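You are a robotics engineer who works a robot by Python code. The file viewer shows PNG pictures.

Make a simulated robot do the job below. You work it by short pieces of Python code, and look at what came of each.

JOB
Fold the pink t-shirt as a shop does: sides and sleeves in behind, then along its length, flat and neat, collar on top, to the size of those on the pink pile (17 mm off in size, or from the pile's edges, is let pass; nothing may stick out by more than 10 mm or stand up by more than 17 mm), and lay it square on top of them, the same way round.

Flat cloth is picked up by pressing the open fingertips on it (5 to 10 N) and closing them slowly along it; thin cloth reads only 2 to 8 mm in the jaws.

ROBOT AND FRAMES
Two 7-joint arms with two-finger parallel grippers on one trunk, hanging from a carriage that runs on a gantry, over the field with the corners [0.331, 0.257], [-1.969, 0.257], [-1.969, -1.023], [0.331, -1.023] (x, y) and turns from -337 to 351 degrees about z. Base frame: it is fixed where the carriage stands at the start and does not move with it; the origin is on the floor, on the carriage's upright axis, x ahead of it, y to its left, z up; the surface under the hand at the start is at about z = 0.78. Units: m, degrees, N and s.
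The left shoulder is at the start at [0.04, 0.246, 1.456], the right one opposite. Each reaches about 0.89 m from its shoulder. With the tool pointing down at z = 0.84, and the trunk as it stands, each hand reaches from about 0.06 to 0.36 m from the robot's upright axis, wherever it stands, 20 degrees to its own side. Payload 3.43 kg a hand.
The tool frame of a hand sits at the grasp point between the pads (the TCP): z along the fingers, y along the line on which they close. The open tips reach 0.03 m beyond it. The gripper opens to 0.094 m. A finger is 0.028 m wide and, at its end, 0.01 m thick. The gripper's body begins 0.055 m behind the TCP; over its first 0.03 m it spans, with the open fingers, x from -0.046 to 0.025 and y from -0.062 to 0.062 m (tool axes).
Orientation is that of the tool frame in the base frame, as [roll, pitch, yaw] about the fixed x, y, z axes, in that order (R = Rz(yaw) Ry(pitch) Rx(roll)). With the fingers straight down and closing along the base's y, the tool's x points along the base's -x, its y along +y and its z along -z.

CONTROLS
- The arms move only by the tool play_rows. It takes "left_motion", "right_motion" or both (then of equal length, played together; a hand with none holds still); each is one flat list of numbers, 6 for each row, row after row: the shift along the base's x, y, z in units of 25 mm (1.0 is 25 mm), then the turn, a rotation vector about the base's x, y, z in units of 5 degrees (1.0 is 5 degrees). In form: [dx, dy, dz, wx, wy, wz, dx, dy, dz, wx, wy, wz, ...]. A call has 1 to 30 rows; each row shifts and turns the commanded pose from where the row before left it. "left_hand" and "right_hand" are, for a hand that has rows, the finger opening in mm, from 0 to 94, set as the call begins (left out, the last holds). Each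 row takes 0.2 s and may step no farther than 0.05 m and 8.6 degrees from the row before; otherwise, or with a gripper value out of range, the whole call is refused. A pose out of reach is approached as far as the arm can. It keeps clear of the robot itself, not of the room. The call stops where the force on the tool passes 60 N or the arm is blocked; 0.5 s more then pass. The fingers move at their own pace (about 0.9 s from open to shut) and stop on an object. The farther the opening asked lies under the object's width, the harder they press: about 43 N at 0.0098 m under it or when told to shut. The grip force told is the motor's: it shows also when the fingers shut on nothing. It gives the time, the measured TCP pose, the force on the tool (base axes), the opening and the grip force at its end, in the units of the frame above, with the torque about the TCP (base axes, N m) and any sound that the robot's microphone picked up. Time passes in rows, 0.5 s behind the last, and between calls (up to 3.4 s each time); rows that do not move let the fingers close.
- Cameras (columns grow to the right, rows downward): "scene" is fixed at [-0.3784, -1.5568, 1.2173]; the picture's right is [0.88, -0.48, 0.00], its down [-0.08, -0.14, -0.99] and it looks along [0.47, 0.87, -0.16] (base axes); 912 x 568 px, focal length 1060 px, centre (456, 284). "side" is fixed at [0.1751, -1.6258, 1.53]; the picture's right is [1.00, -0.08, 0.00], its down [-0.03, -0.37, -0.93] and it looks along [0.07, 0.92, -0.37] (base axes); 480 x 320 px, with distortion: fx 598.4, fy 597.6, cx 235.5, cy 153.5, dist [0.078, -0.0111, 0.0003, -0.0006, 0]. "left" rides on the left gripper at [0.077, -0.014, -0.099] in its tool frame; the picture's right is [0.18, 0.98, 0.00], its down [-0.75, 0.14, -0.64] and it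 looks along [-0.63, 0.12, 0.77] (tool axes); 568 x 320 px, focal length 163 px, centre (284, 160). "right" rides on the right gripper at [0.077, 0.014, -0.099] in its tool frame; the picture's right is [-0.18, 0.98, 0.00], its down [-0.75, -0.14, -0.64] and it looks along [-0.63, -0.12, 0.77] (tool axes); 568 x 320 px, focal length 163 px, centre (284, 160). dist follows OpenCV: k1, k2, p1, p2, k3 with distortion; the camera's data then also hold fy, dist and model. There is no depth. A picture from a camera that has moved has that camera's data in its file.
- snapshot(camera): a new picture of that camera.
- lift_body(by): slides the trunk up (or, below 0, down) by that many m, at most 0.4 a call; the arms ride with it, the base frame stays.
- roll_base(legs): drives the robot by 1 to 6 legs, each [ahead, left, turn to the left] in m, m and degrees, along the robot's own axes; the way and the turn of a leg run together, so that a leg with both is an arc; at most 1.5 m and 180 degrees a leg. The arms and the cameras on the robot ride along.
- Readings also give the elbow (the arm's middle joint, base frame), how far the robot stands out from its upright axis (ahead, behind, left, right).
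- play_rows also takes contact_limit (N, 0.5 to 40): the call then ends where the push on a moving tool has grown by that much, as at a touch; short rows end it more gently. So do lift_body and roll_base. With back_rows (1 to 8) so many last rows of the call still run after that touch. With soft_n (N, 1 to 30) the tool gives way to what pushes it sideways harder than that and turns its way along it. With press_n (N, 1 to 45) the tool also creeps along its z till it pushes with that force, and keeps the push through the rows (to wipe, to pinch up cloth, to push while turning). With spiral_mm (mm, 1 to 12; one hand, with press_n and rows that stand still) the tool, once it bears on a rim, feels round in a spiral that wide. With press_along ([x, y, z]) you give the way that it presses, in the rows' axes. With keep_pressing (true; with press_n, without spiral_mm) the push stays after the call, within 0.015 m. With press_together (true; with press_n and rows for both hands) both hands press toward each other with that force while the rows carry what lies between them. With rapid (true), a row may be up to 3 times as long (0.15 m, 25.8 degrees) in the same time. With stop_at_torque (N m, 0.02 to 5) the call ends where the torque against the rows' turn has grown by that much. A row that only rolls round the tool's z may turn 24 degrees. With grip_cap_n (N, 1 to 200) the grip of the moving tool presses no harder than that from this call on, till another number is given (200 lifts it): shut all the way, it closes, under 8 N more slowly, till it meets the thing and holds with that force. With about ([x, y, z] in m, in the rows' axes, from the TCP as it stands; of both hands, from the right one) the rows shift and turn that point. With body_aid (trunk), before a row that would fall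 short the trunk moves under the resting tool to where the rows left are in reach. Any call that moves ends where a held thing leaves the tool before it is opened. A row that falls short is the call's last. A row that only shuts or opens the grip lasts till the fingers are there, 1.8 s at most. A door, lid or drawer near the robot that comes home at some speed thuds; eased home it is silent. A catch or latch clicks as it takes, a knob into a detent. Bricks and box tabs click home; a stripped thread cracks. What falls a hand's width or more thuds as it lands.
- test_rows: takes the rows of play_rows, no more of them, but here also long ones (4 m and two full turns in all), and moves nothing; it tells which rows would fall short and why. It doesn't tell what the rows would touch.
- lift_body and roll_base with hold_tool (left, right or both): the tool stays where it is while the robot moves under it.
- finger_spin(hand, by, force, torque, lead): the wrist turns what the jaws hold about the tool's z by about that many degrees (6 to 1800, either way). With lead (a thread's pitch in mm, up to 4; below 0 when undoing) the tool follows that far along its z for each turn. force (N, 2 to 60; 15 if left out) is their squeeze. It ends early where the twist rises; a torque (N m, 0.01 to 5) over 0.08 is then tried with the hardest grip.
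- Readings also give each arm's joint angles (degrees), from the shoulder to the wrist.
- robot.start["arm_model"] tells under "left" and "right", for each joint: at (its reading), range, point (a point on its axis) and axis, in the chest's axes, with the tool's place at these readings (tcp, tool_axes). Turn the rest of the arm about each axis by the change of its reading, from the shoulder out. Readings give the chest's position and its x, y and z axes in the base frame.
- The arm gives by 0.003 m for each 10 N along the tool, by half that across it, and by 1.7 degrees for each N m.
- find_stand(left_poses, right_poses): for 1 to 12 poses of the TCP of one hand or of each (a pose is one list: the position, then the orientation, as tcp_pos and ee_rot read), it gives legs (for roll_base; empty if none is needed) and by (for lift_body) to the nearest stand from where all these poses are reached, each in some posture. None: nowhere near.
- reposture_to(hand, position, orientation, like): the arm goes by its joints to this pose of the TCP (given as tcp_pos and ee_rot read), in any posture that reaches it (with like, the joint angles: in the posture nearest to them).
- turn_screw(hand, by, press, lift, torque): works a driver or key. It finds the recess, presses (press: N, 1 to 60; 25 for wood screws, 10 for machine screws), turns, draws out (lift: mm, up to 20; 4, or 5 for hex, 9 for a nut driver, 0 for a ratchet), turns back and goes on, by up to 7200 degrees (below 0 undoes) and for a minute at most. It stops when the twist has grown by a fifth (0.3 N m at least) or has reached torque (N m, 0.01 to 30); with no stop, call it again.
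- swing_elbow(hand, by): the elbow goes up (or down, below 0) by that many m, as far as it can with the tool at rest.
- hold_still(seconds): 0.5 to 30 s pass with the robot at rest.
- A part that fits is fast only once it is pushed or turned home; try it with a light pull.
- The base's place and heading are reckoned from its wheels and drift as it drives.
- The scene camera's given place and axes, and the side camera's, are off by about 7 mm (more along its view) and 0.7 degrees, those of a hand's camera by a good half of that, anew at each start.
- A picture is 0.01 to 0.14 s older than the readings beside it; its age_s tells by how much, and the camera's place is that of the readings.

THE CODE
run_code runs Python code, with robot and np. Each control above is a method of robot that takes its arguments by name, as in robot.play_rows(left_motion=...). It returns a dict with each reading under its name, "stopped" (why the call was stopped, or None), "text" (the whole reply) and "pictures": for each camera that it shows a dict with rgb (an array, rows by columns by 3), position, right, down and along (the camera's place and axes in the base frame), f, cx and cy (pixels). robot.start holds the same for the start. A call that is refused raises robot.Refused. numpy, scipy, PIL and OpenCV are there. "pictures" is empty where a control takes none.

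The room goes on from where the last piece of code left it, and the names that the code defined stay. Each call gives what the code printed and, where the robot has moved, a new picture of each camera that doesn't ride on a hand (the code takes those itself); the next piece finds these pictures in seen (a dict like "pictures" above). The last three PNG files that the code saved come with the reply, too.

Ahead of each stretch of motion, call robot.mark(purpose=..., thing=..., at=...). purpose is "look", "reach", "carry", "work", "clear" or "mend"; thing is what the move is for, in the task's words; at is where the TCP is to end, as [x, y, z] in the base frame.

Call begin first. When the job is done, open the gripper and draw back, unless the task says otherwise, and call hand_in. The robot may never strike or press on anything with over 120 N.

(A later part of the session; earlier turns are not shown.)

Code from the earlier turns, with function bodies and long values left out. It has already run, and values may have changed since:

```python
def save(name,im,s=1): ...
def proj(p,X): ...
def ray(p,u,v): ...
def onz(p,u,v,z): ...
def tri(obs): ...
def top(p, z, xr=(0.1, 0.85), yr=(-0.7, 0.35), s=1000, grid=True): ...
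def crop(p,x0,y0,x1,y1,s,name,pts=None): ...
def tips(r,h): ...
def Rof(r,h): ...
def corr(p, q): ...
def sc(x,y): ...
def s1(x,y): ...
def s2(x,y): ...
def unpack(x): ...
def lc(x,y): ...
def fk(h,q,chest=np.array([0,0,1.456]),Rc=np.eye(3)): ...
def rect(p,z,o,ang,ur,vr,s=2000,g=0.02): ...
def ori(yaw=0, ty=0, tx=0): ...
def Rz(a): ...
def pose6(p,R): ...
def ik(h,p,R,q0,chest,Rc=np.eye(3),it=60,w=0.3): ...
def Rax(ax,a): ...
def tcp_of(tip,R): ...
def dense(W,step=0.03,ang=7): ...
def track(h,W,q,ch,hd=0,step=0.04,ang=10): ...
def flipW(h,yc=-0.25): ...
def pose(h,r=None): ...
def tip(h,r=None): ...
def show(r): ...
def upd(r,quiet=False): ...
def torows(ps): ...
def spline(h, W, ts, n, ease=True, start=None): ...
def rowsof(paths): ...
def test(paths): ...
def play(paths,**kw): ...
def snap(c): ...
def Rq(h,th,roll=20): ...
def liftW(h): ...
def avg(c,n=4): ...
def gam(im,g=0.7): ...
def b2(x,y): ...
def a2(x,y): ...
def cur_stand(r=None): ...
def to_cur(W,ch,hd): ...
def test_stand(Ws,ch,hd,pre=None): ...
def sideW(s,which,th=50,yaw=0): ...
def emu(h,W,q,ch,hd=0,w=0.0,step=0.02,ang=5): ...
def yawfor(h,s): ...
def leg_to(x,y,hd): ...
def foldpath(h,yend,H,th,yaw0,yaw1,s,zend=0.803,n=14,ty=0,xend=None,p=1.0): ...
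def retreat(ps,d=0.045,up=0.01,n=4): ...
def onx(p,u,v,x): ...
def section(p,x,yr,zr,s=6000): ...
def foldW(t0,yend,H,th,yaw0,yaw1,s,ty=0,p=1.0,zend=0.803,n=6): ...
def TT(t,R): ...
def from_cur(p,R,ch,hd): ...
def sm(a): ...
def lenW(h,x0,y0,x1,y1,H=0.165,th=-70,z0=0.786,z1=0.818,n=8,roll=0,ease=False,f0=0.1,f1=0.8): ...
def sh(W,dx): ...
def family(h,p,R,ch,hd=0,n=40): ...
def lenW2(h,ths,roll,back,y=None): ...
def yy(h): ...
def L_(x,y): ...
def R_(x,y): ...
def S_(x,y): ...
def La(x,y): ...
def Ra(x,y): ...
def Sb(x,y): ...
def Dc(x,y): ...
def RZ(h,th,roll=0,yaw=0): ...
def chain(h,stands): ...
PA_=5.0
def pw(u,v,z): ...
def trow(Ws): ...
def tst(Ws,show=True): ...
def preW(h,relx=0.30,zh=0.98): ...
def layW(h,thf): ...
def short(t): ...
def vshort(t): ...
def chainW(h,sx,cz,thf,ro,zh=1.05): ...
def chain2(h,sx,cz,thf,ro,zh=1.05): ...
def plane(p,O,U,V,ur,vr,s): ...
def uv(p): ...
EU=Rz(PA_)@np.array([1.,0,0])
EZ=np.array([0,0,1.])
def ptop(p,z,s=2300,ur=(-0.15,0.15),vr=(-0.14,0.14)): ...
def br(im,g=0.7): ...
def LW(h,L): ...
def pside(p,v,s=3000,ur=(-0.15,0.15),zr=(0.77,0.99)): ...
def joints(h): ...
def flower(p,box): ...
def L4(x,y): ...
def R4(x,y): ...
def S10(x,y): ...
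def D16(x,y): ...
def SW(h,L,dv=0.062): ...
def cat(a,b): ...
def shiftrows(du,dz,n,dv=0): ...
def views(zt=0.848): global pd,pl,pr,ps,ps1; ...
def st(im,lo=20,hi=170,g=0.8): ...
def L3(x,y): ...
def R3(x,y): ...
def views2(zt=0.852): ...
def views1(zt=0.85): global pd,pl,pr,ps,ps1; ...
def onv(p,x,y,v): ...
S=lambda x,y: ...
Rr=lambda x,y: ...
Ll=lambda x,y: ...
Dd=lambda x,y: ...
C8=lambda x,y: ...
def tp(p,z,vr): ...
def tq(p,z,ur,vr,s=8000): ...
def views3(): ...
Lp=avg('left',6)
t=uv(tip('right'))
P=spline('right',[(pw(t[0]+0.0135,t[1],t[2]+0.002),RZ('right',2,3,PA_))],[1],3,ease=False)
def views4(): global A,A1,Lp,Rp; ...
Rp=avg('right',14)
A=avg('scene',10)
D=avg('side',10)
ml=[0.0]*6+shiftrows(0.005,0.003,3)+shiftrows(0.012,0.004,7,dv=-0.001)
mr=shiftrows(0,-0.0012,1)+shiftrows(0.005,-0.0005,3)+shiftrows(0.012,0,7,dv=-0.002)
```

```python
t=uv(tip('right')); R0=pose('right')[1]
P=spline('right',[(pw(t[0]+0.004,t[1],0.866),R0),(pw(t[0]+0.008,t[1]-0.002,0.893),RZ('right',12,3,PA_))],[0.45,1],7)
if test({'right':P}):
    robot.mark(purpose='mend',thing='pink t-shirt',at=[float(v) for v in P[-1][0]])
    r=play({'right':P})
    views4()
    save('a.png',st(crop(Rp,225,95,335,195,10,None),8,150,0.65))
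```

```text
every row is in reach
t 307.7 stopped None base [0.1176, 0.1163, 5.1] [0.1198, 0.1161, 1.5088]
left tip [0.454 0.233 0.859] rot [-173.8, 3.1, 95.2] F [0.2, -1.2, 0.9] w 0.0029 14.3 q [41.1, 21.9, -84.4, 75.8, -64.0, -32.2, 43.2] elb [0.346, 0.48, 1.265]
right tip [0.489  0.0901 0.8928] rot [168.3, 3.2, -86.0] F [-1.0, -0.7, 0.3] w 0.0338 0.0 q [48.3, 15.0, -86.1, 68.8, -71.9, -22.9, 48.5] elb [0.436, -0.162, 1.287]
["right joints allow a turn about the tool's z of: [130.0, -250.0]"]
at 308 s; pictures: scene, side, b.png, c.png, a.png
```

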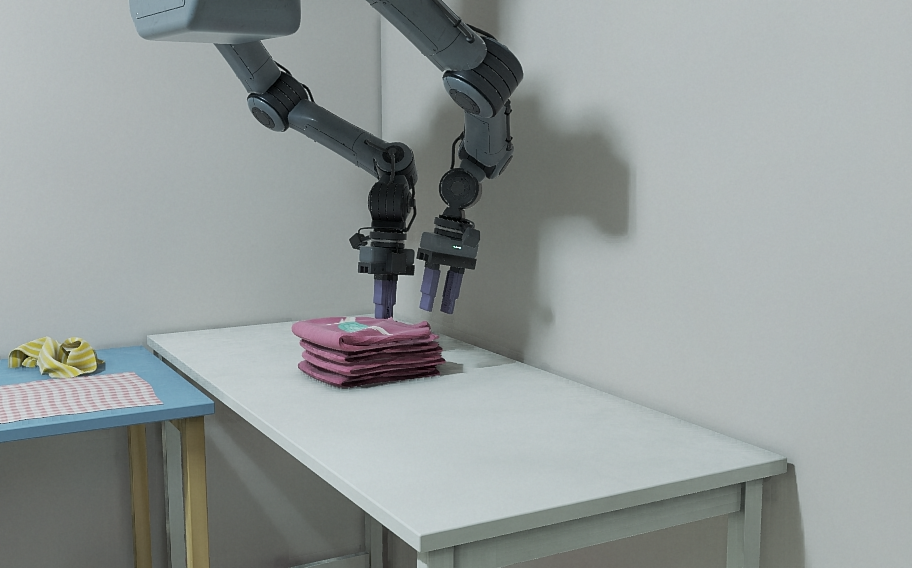

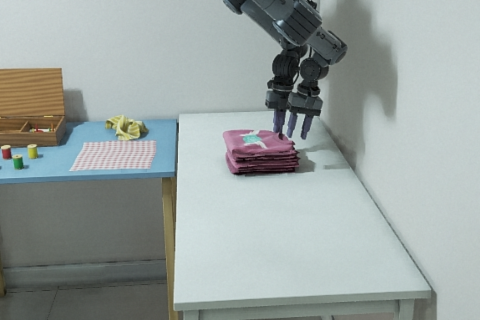

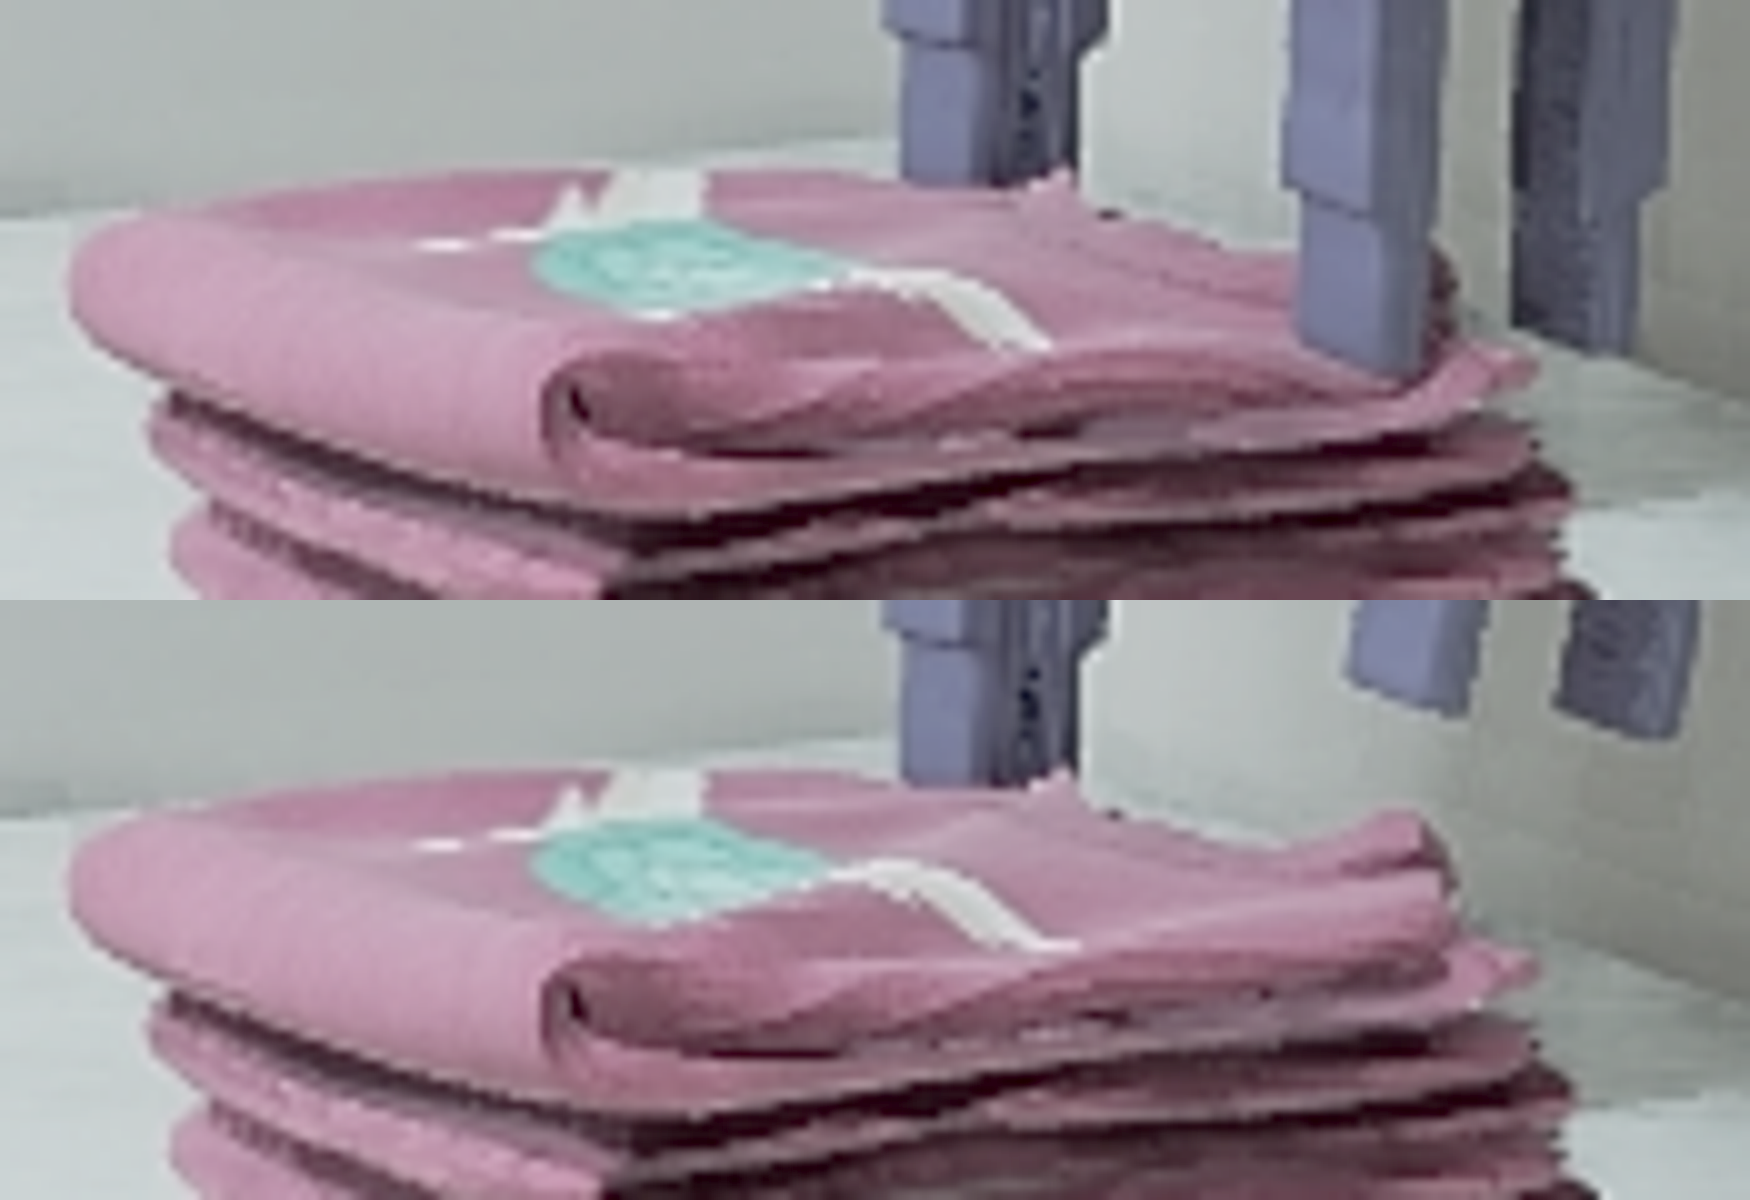

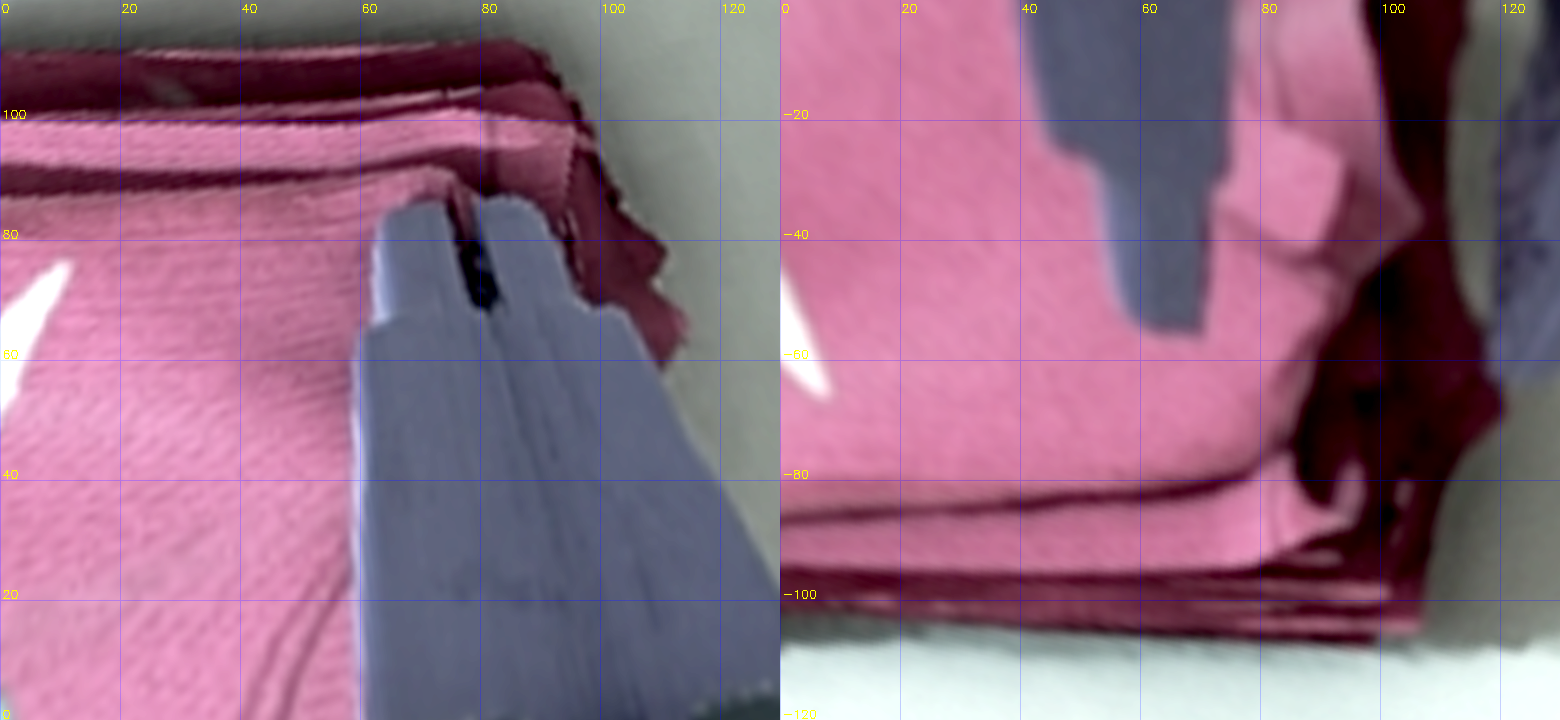

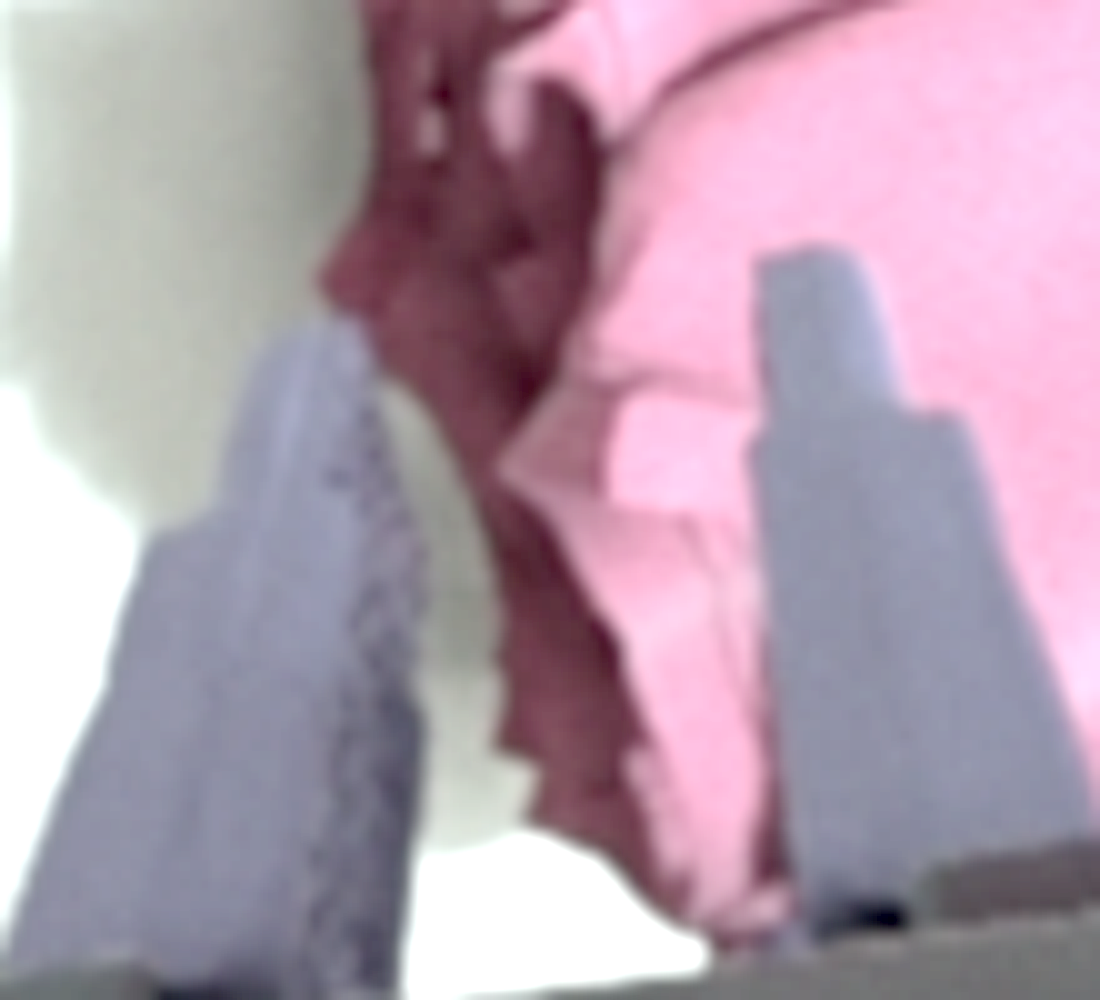

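```python
t=uv(tip('left')); R0=pose('left')[1]
a=spline('left',[(pw(t[0]+0.015,t[1],t[2]-0.001),R0)],[1],3,ease=False)
b=spline('left',[(pw(t[0]+0.021,t[1],0.868),R0),(pw(t[0]+0.020,t[1]+0.004,0.897),RZ('left',8,4,PA_))],[0.45,1],7,start=a[-1])
PLf=cat(a,b)
PRt=spline('right',[(pw(0.081,-0.066,0.884),RZ('right',3,2,PA_))],[1],len(PLf)-1)
paths={'left':PLf,'right':PRt}
if test(paths):
    robot.mark(purpose='clear',thing='pink t-shirt',at=[float(v) for v in PLf[-1][0]])
    r=play(paths,left_hand=34,right_hand=0,grip_cap_n=15)
    print(uv(tip('left')),uv(tip('right')))
    views4()
    save('a.png',np.hstack([br(ptop(Lp,0.852,3000),0.6),br(ptop(Rp,0.852,3000),0.6)]))
```

```text
every row is in reach
t 310.2 stopped None base [0.1176, 0.1163, 5.1] [0.1198, 0.1162, 1.5084]
left tip [0.4741 0.2387 0.8964] rot [-171.9, 3.8, 95.7] F [-0.3, -1.1, -2.0] w 0.0338 0.0 q [44.3, 22.8, -81.0, 77.8, -71.2, -29.2, 46.3] elb [0.359, 0.487, 1.28]
right tip [0.4716 0.0932 0.8839] rot [176.8, 1.9, -85.0] F [-0.5, -0.2, 0.8] w 0.0 27.3 q [46.8, 17.9, -90.7, 79.0, -65.5, -33.1, 53.1] elb [0.428, -0.179, 1.281]
["left joints allow a turn about the tool's z of: [250.0, -140.0]", "right joints allow a turn about the tool's z of: [290.0, -260.0]"]
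[0.0963 0.0786 0.8964] [ 0.0812 -0.0661  0.8839]
at 310 s; pictures: scene, side, b.png, c.png, a.png
```

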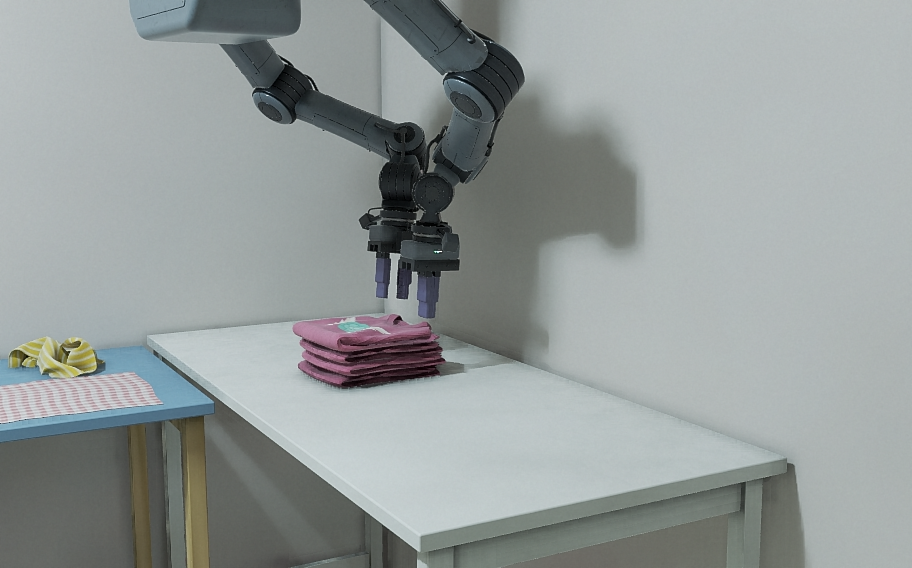

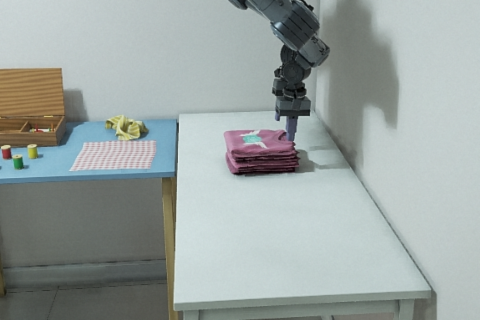

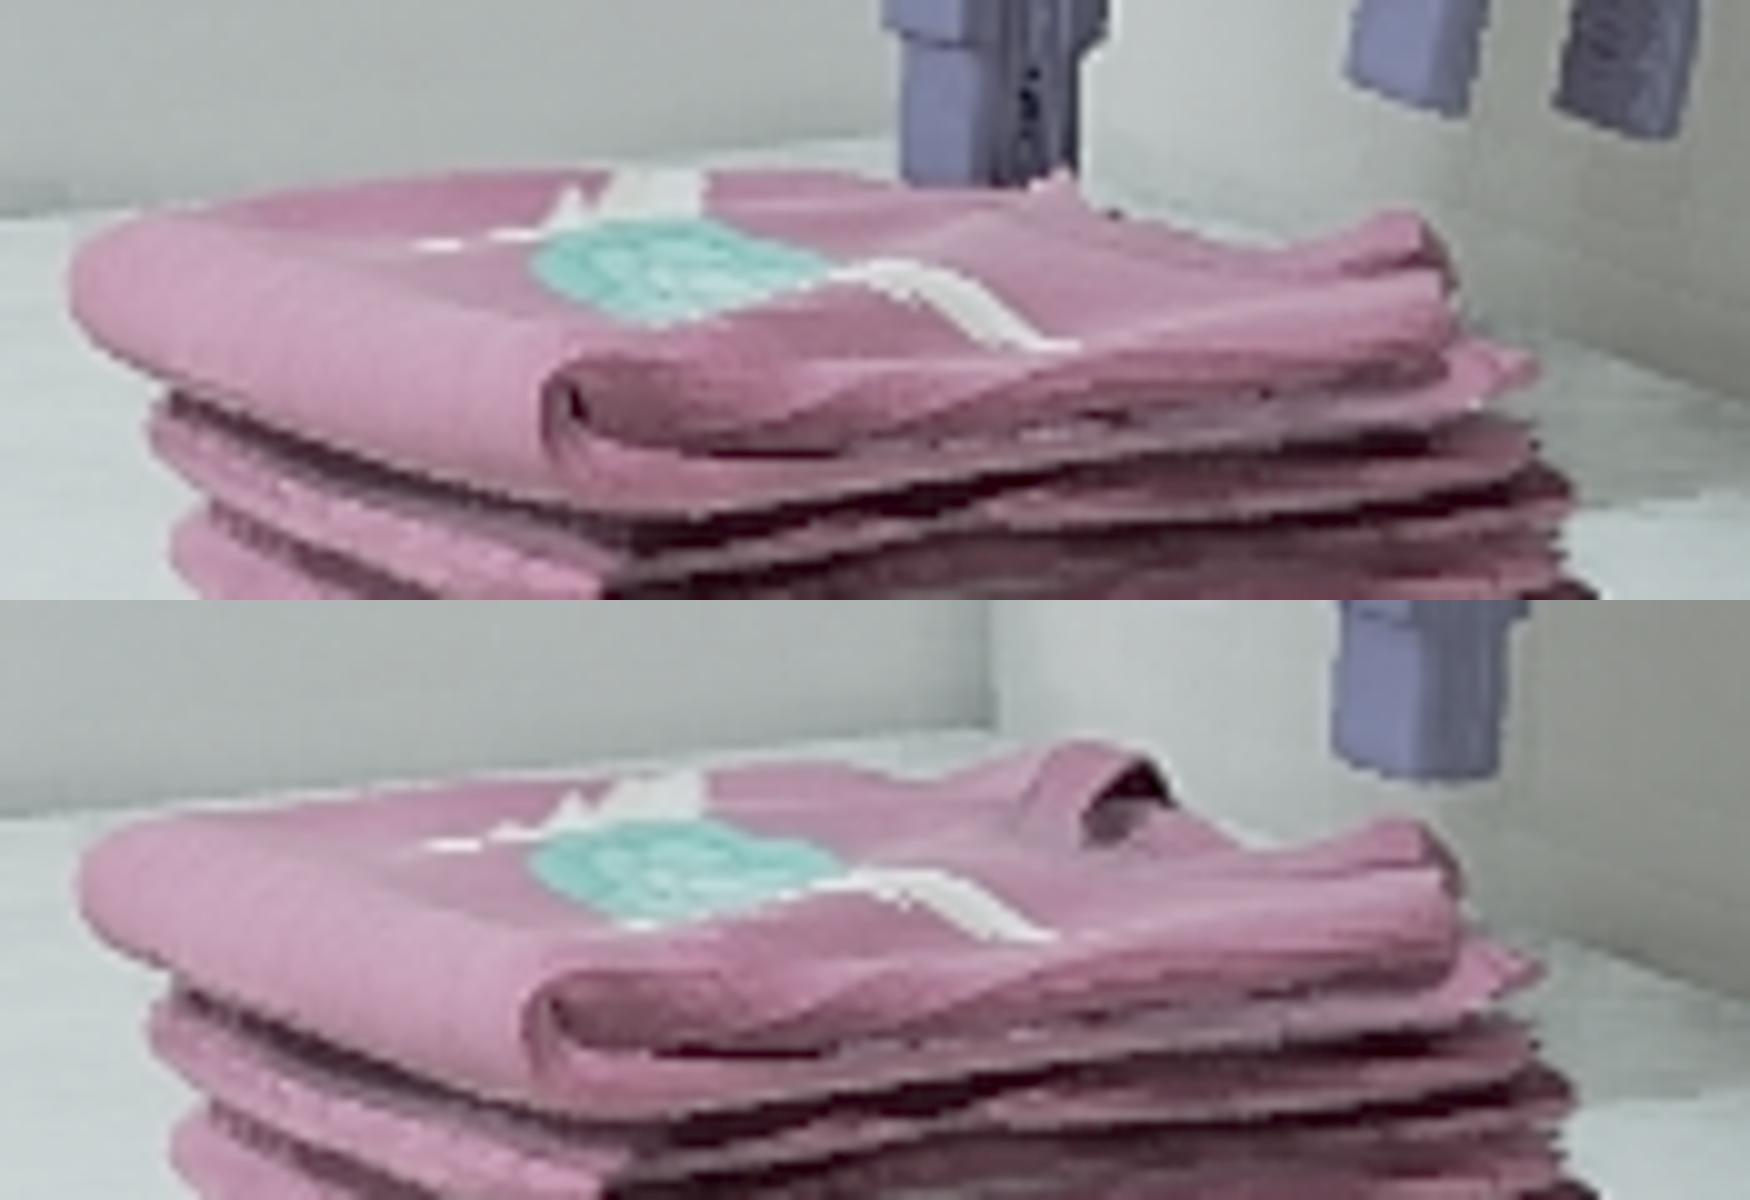

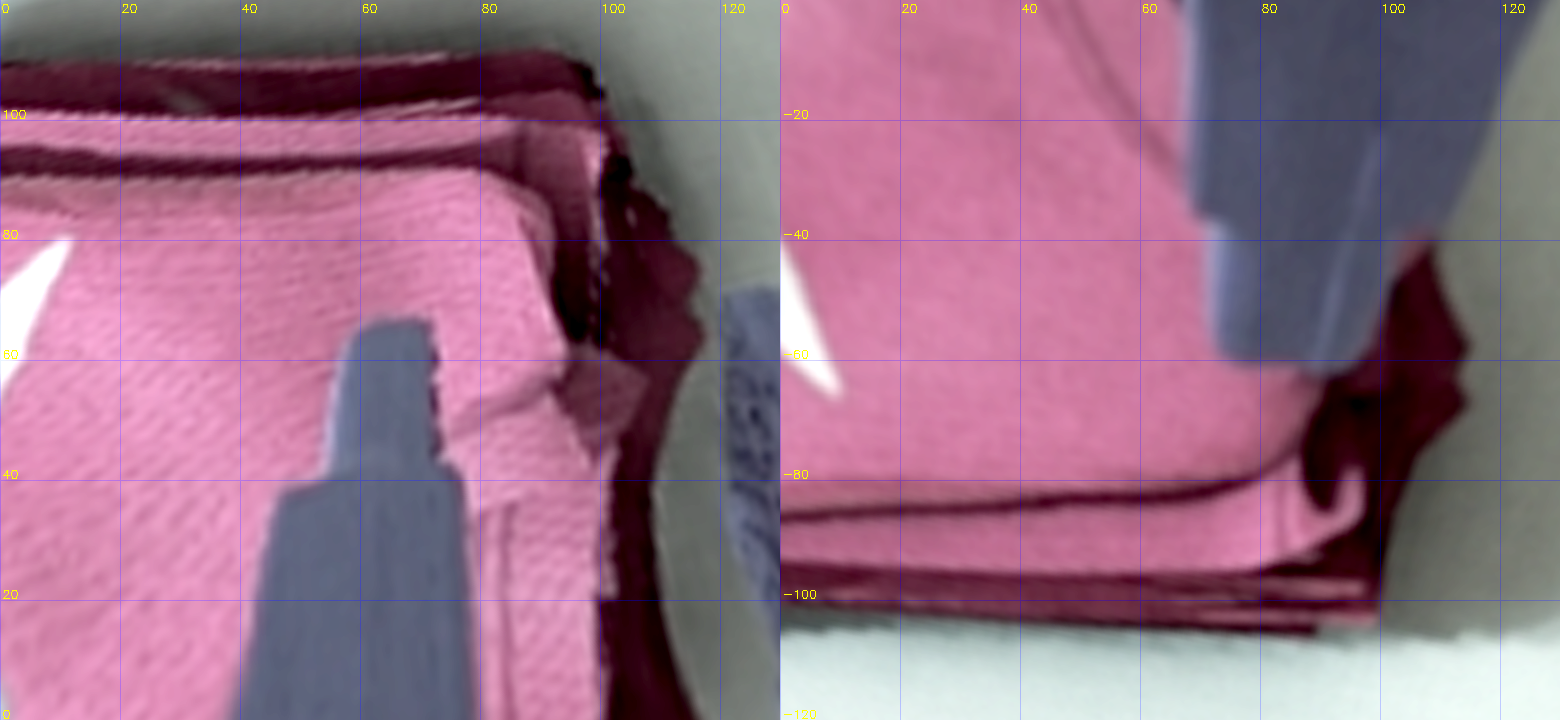

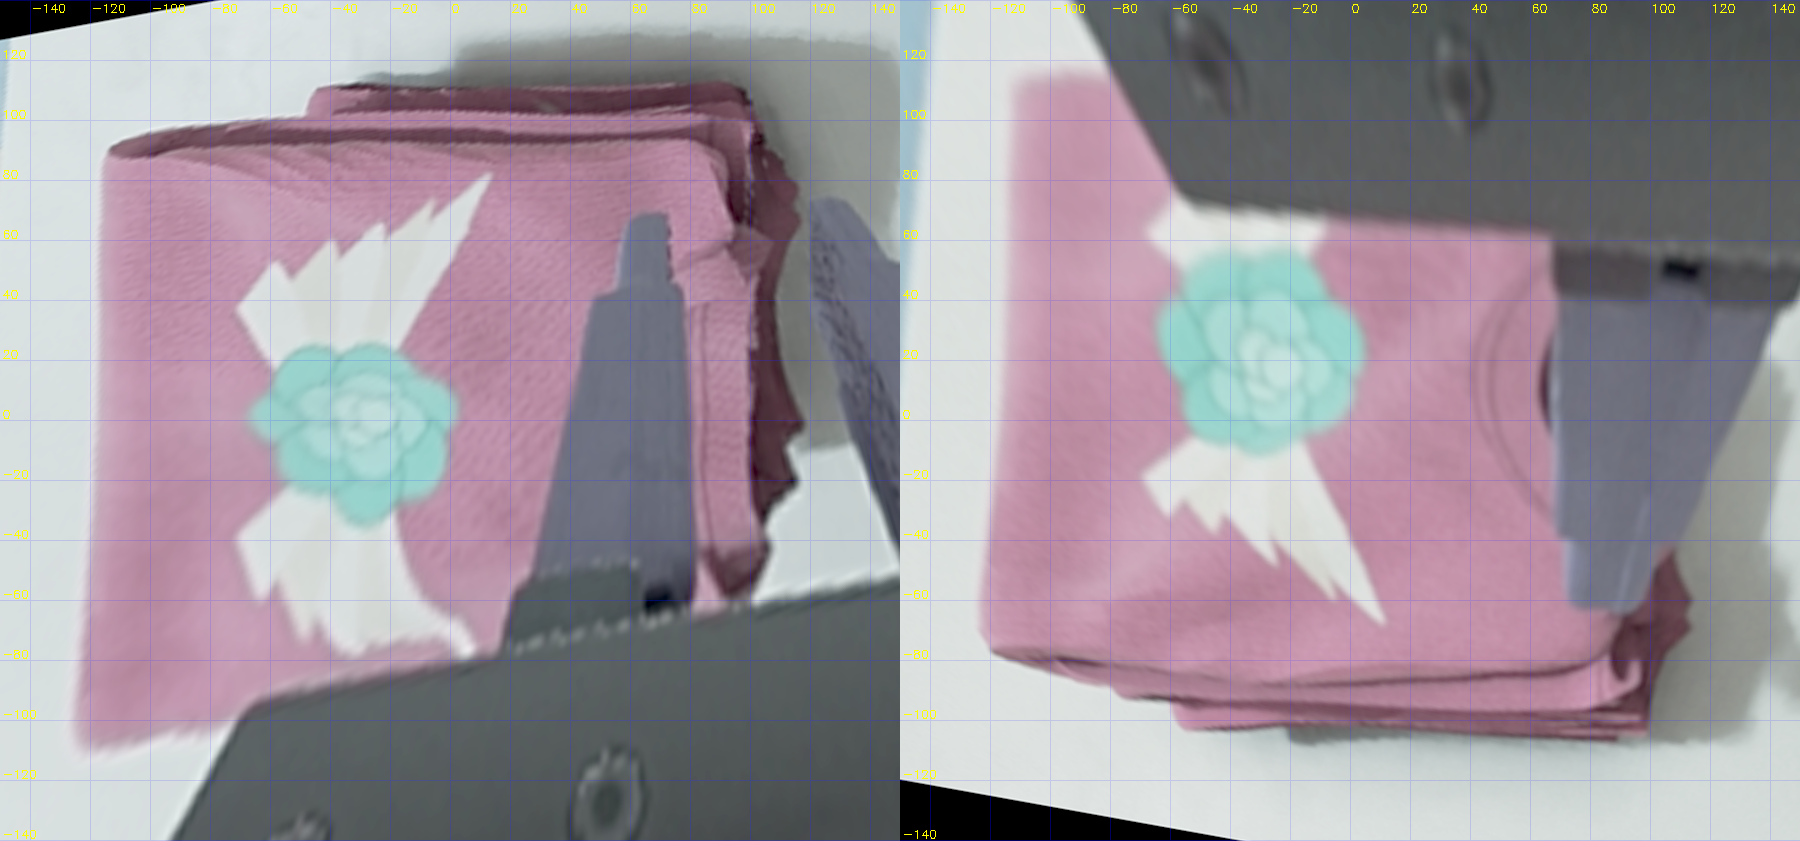

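```python
paths={'left':spline('left',[(pw(0.07,0.135,0.925),RZ('left',6,8,PA_))],[1],12),
       'right':spline('right',[(pw(0.080,-0.03,0.892),RZ('right',3,1,PA_)),(pw(0.079,0.004,0.880),RZ('right',2,0,PA_)),(pw(0.0795,0.007,0.853),RZ('right',2,0,PA_))],[0.35,0.66,1],12)}
if test(paths):
    robot.mark(purpose='reach',thing='pink t-shirt',at=[float(v) for v in paths['right'][-1][0]])
    r=play(paths,left_hand=60,right_hand=0,grip_cap_n=15)
    robot.mark(purpose='work',thing='pink t-shirt',at=[float(v) for v in pose('right')[0]+EU*0.011-EZ*0.005])
    r=upd(robot.play_rows(right_motion=[0.0]*24+shiftrows(0.011,0,8,dv=-0.001),press_n=4,press_along=[0,0,-1]))
    print(uv(tip('left')),uv(tip('right')))
    views4()
    save('a.png',np.hstack([br(ptop(Lp,0.852,3000),0.6),br(ptop(Rp,0.852,3000),0.6)]))
```

```text
every row is in reach
t 313.1 stopped None base [0.1176, 0.1163, 5.1] [0.1198, 0.1161, 1.5085]
left tip [0.443  0.2925 0.9261] rot [-174.1, 7.8, 95.8] F [0.4, -1.4, -0.4] w 0.0598 0.0 q [42.0, 38.0, -79.4, 95.4, -68.1, -28.2, 46.3] elb [0.318, 0.565, 1.3]
right tip [0.464  0.1659 0.8529] rot [178.0, -0.2, -84.9] F [-0.7, 1.5, 0.5] w 0.0 27.4 q [44.9, 3.0, -93.0, 62.0, -62.3, -34.6, 51.3] elb [0.418, -0.092, 1.267]
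["left joints allow a turn about the tool's z of: [240.0, -130.0]", "right joints allow a turn about the tool's z of: [250.0, -260.0]"]
t 315.8 stopped None base [0.1176, 0.1163, 5.1] [0.1197, 0.1161, 1.5085]
left tip [0.4427 0.2923 0.9259] rot [-174.0, 7.8, 95.8] F [0.3, -1.0, -0.2] w 0.0598 0.2 q [42.0, 38.0, -79.4, 95.4, -68.1, -28.2, 46.3] elb [0.318, 0.565, 1.3]
right tip [0.474  0.1656 0.8478] rot [177.8, -0.1, -84.9] F [-4.5, -0.7, 4.4] w 0.0 27.2 q [45.2, 2.1, -93.0, 58.8, -61.3, -33.2, 49.0] elb [0.418, -0.086, 1.268]
["right joints allow a turn about the tool's z of: [240.0, -260.0]"]
[0.0697 0.1347 0.9259] [0.0898 0.0058 0.8478]
at 316 s; pictures: scene, side, b.png, c.png, a.png
```

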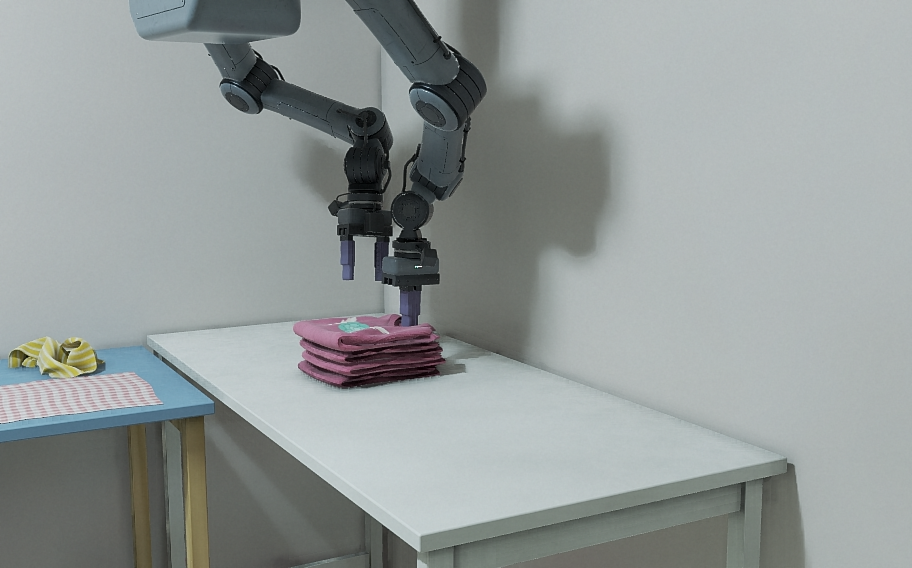

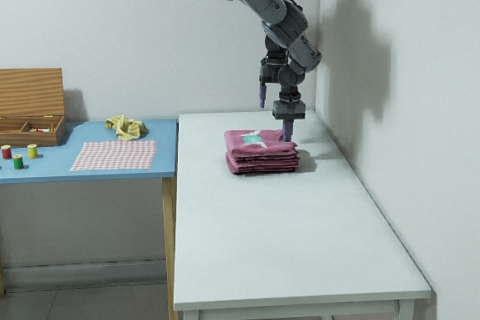

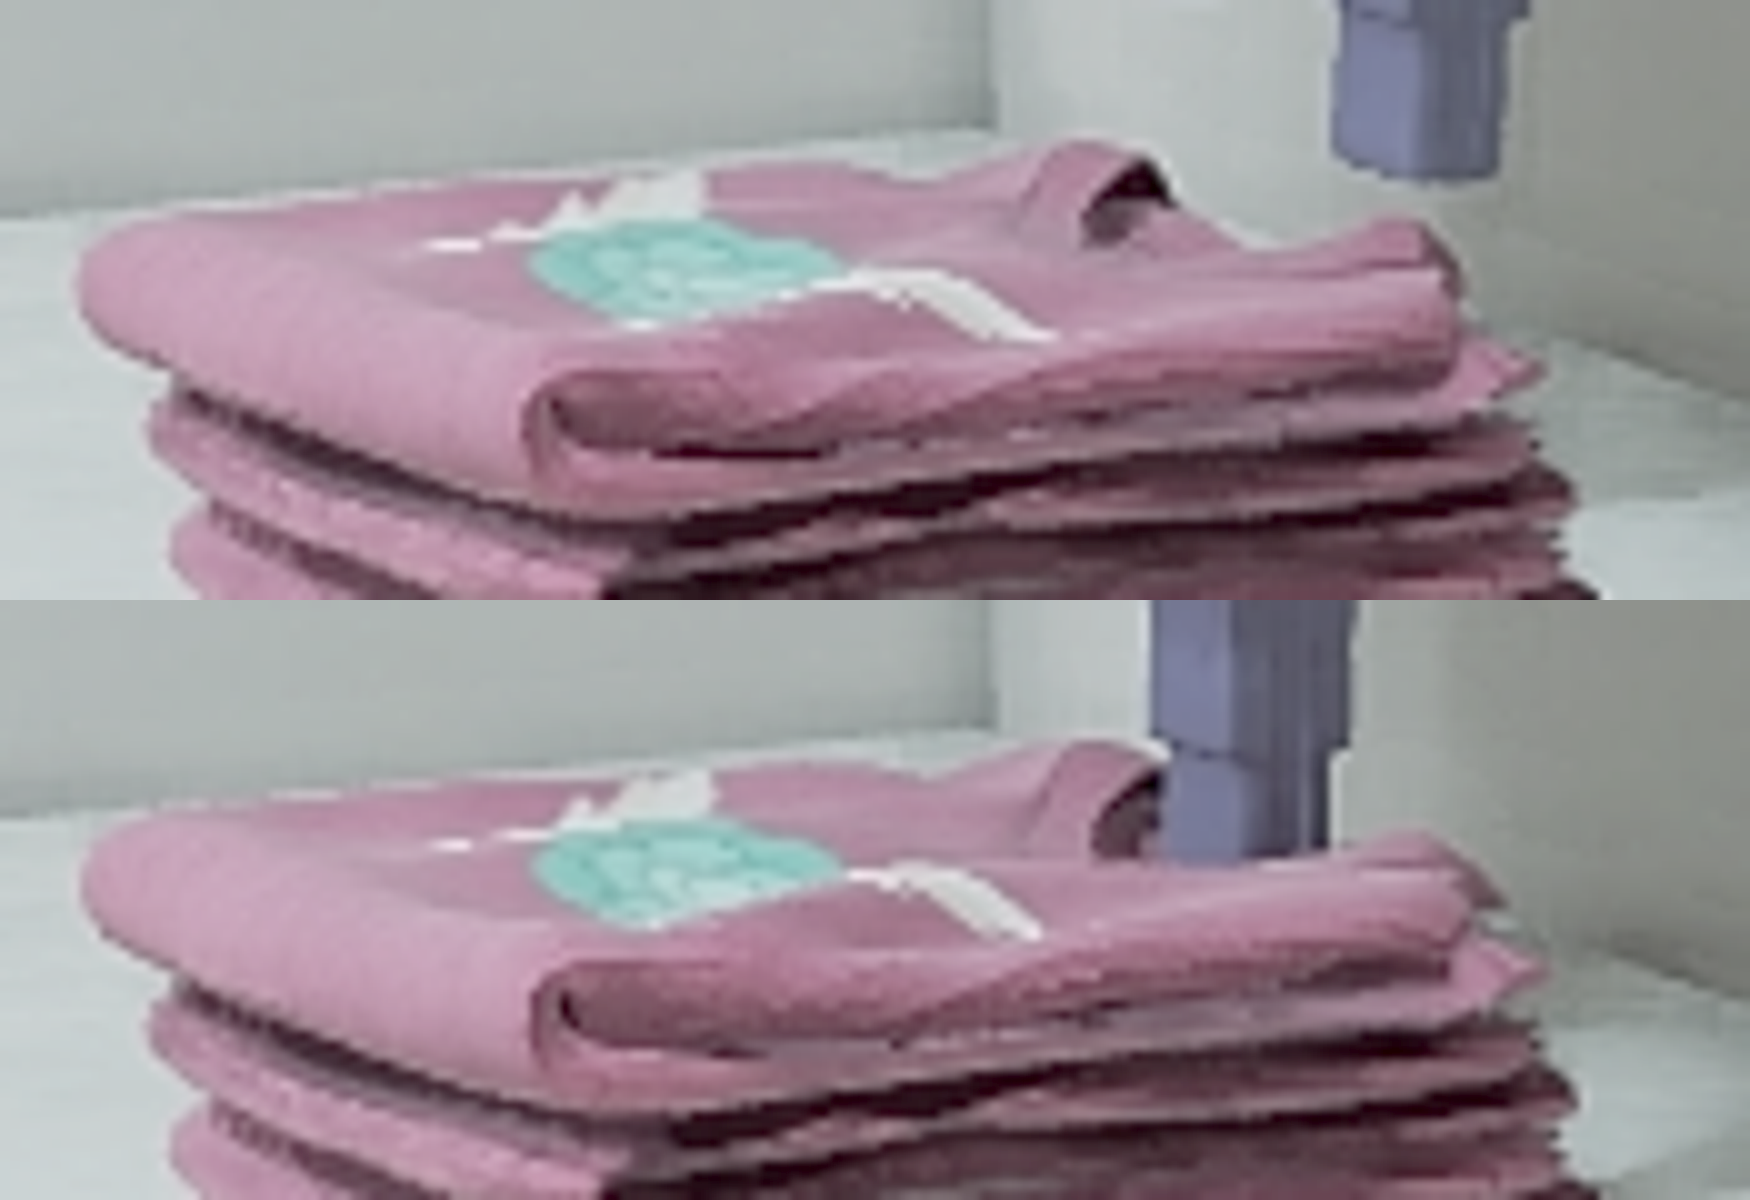

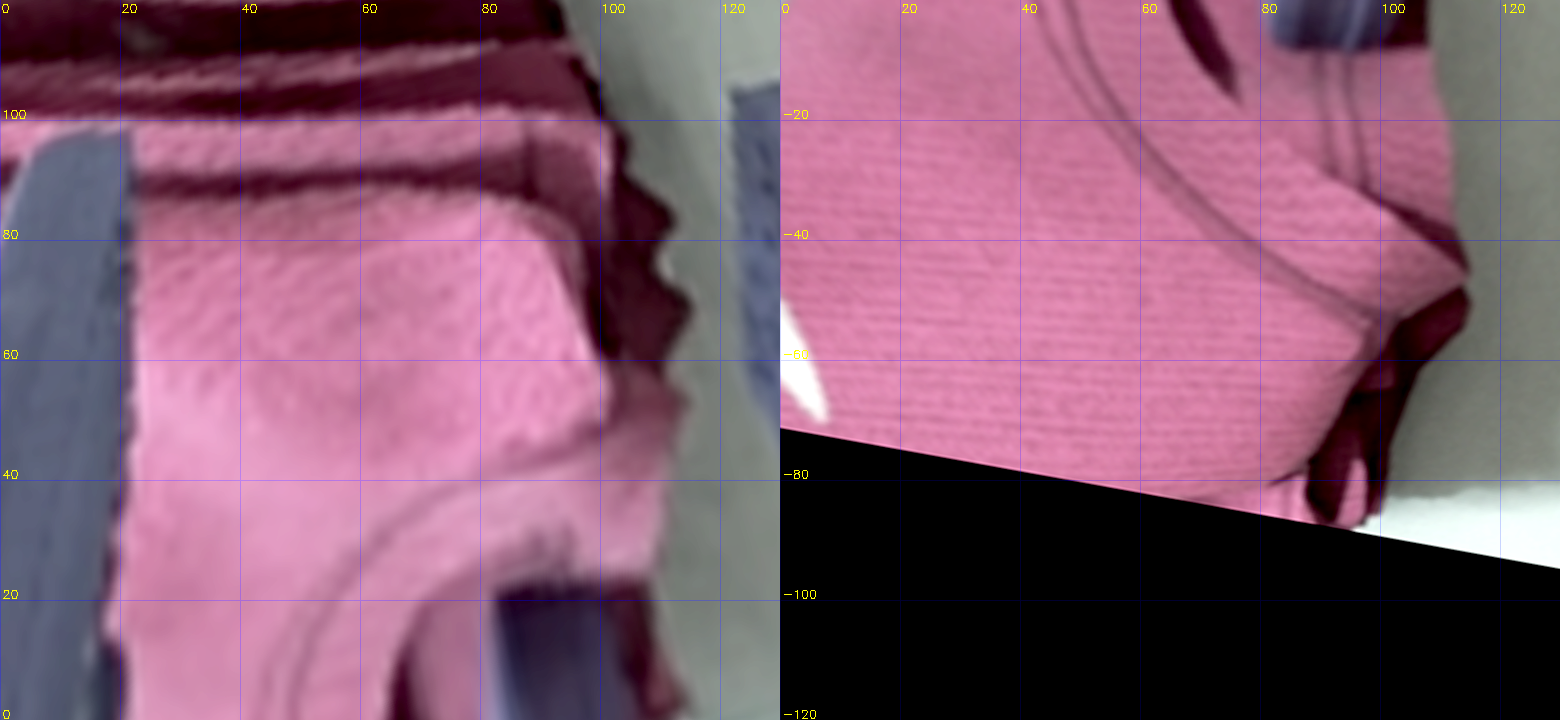

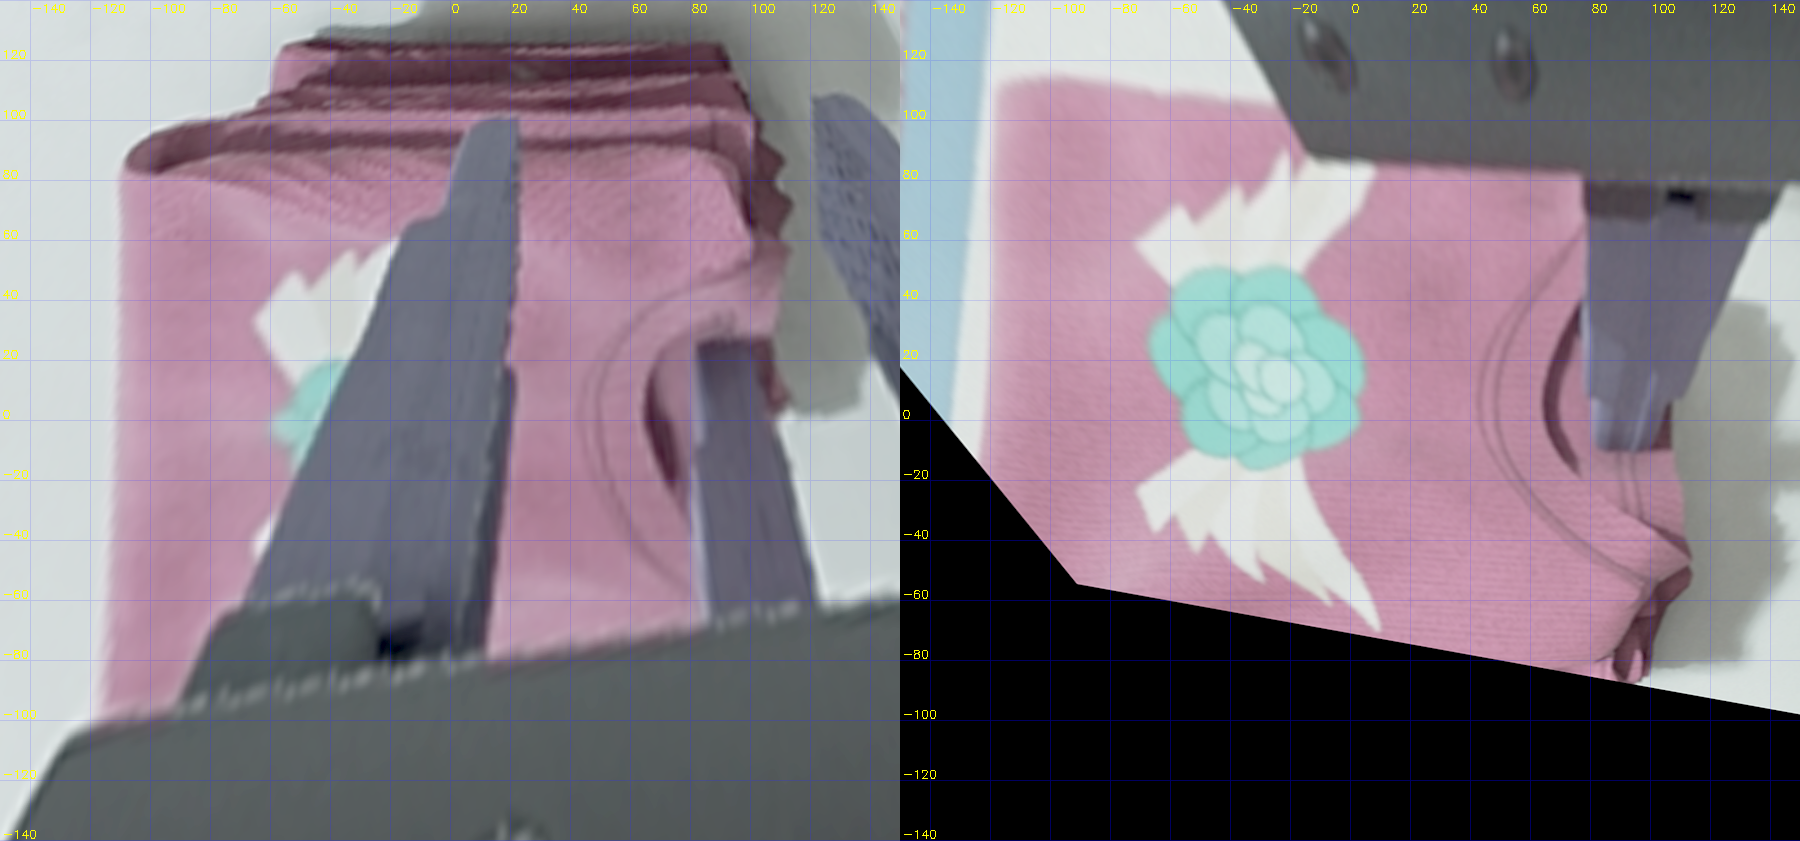

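```python
t=uv(tip('right')); R0=pose('right')[1]
paths={'left':spline('left',[(pw(0.075,0.118,0.915),RZ('left',5,8,PA_)),(pw(0.085,0.066,0.893),RZ('left',3,5,PA_)),(pw(0.087,0.058,0.878),RZ('left',3,5,PA_)),(pw(0.087,0.056,0.856),RZ('left',3,5,PA_))],[0.3,0.64,0.8,1],15),
       'right':spline('right',[(pw(t[0],t[1]-0.002,0.880),R0),(pw(0.085,-0.040,0.892),RZ('right',3,4,PA_)),(pw(0.083,-0.059,0.878),RZ('right',3,5,PA_)),(pw(0.083,-0.060,0.856),RZ('right',3,5,PA_))],[0.27,0.54,0.78,1],15)}
if test(paths):
    robot.mark(purpose='work',thing='pink t-shirt',at=[float(v) for v in paths['right'][-1][0]])
    r=play(paths,left_hand=0,right_hand=0,grip_cap_n=15)
    r=upd(robot.play_rows(left_motion=[0.0]*18+shiftrows(0.002,0,3),right_motion=[0.0]*18+shiftrows(0.004,0,3),press_n=6,press_along=[0,0,-1]))
    print(uv(tip('left')),uv(tip('right')))
    views4()
    save('a.png',np.hstack([br(ptop(Lp,0.852,3000),0.6),br(ptop(Rp,0.852,3000),0.6)]))
```

```text
every row is in reach
t 320.2 stopped None base [0.1176, 0.1163, 5.1] [0.1198, 0.1161, 1.5085]
left tip [0.4681 0.2162 0.8563] rot [-176.9, 5.3, 95.3] F [0.6, 0.3, 0.9] w 0.002 9.4 q [40.4, 21.2, -83.9, 75.7, -59.5, -33.6, 40.6] elb [0.344, 0.476, 1.261]
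right tip [0.4742 0.0996 0.8557] rot [177.1, 5.0, -85.5] F [-1.7, 0.8, 1.3] w 0.0 27.5 q [43.7, 17.7, -90.1, 74.3, -58.2, -31.5, 45.5] elb [0.416, -0.179, 1.268]
["left joints allow a turn about the tool's z of: [250.0, -270.0]", "right joints allow a turn about the tool's z of: [260.0, -250.0]"]
t 322.2 stopped None base [0.1175, 0.1163, 5.1] [0.1196, 0.116, 1.5085]
left tip [0.4691 0.2164 0.8514] rot [-176.7, 5.3, 95.3] F [-1.6, -0.1, 4.2] w 0.002 13.9 q [40.2, 20.7, -84.0, 74.2, -58.8, -33.1, 39.6] elb [0.344, 0.474, 1.26]
right tip [0.4774 0.0998 0.8505] rot [176.9, 5.0, -85.5] F [-1.4, -0.2, 3.9] w 0.0 26.8 q [43.7, 17.0, -90.2, 72.4, -57.5, -30.8, 44.4] elb [0.416, -0.175, 1.268]
["left joints allow a turn about the tool's z of: [250.0, -270.0]", "right joints allow a turn about the tool's z of: [260.0, -250.0]"]
[0.0894 0.0568 0.8514] [ 0.0875 -0.0601  0.8505]
at 322 s; pictures: scene, side, b.png, c.png, a.png
```

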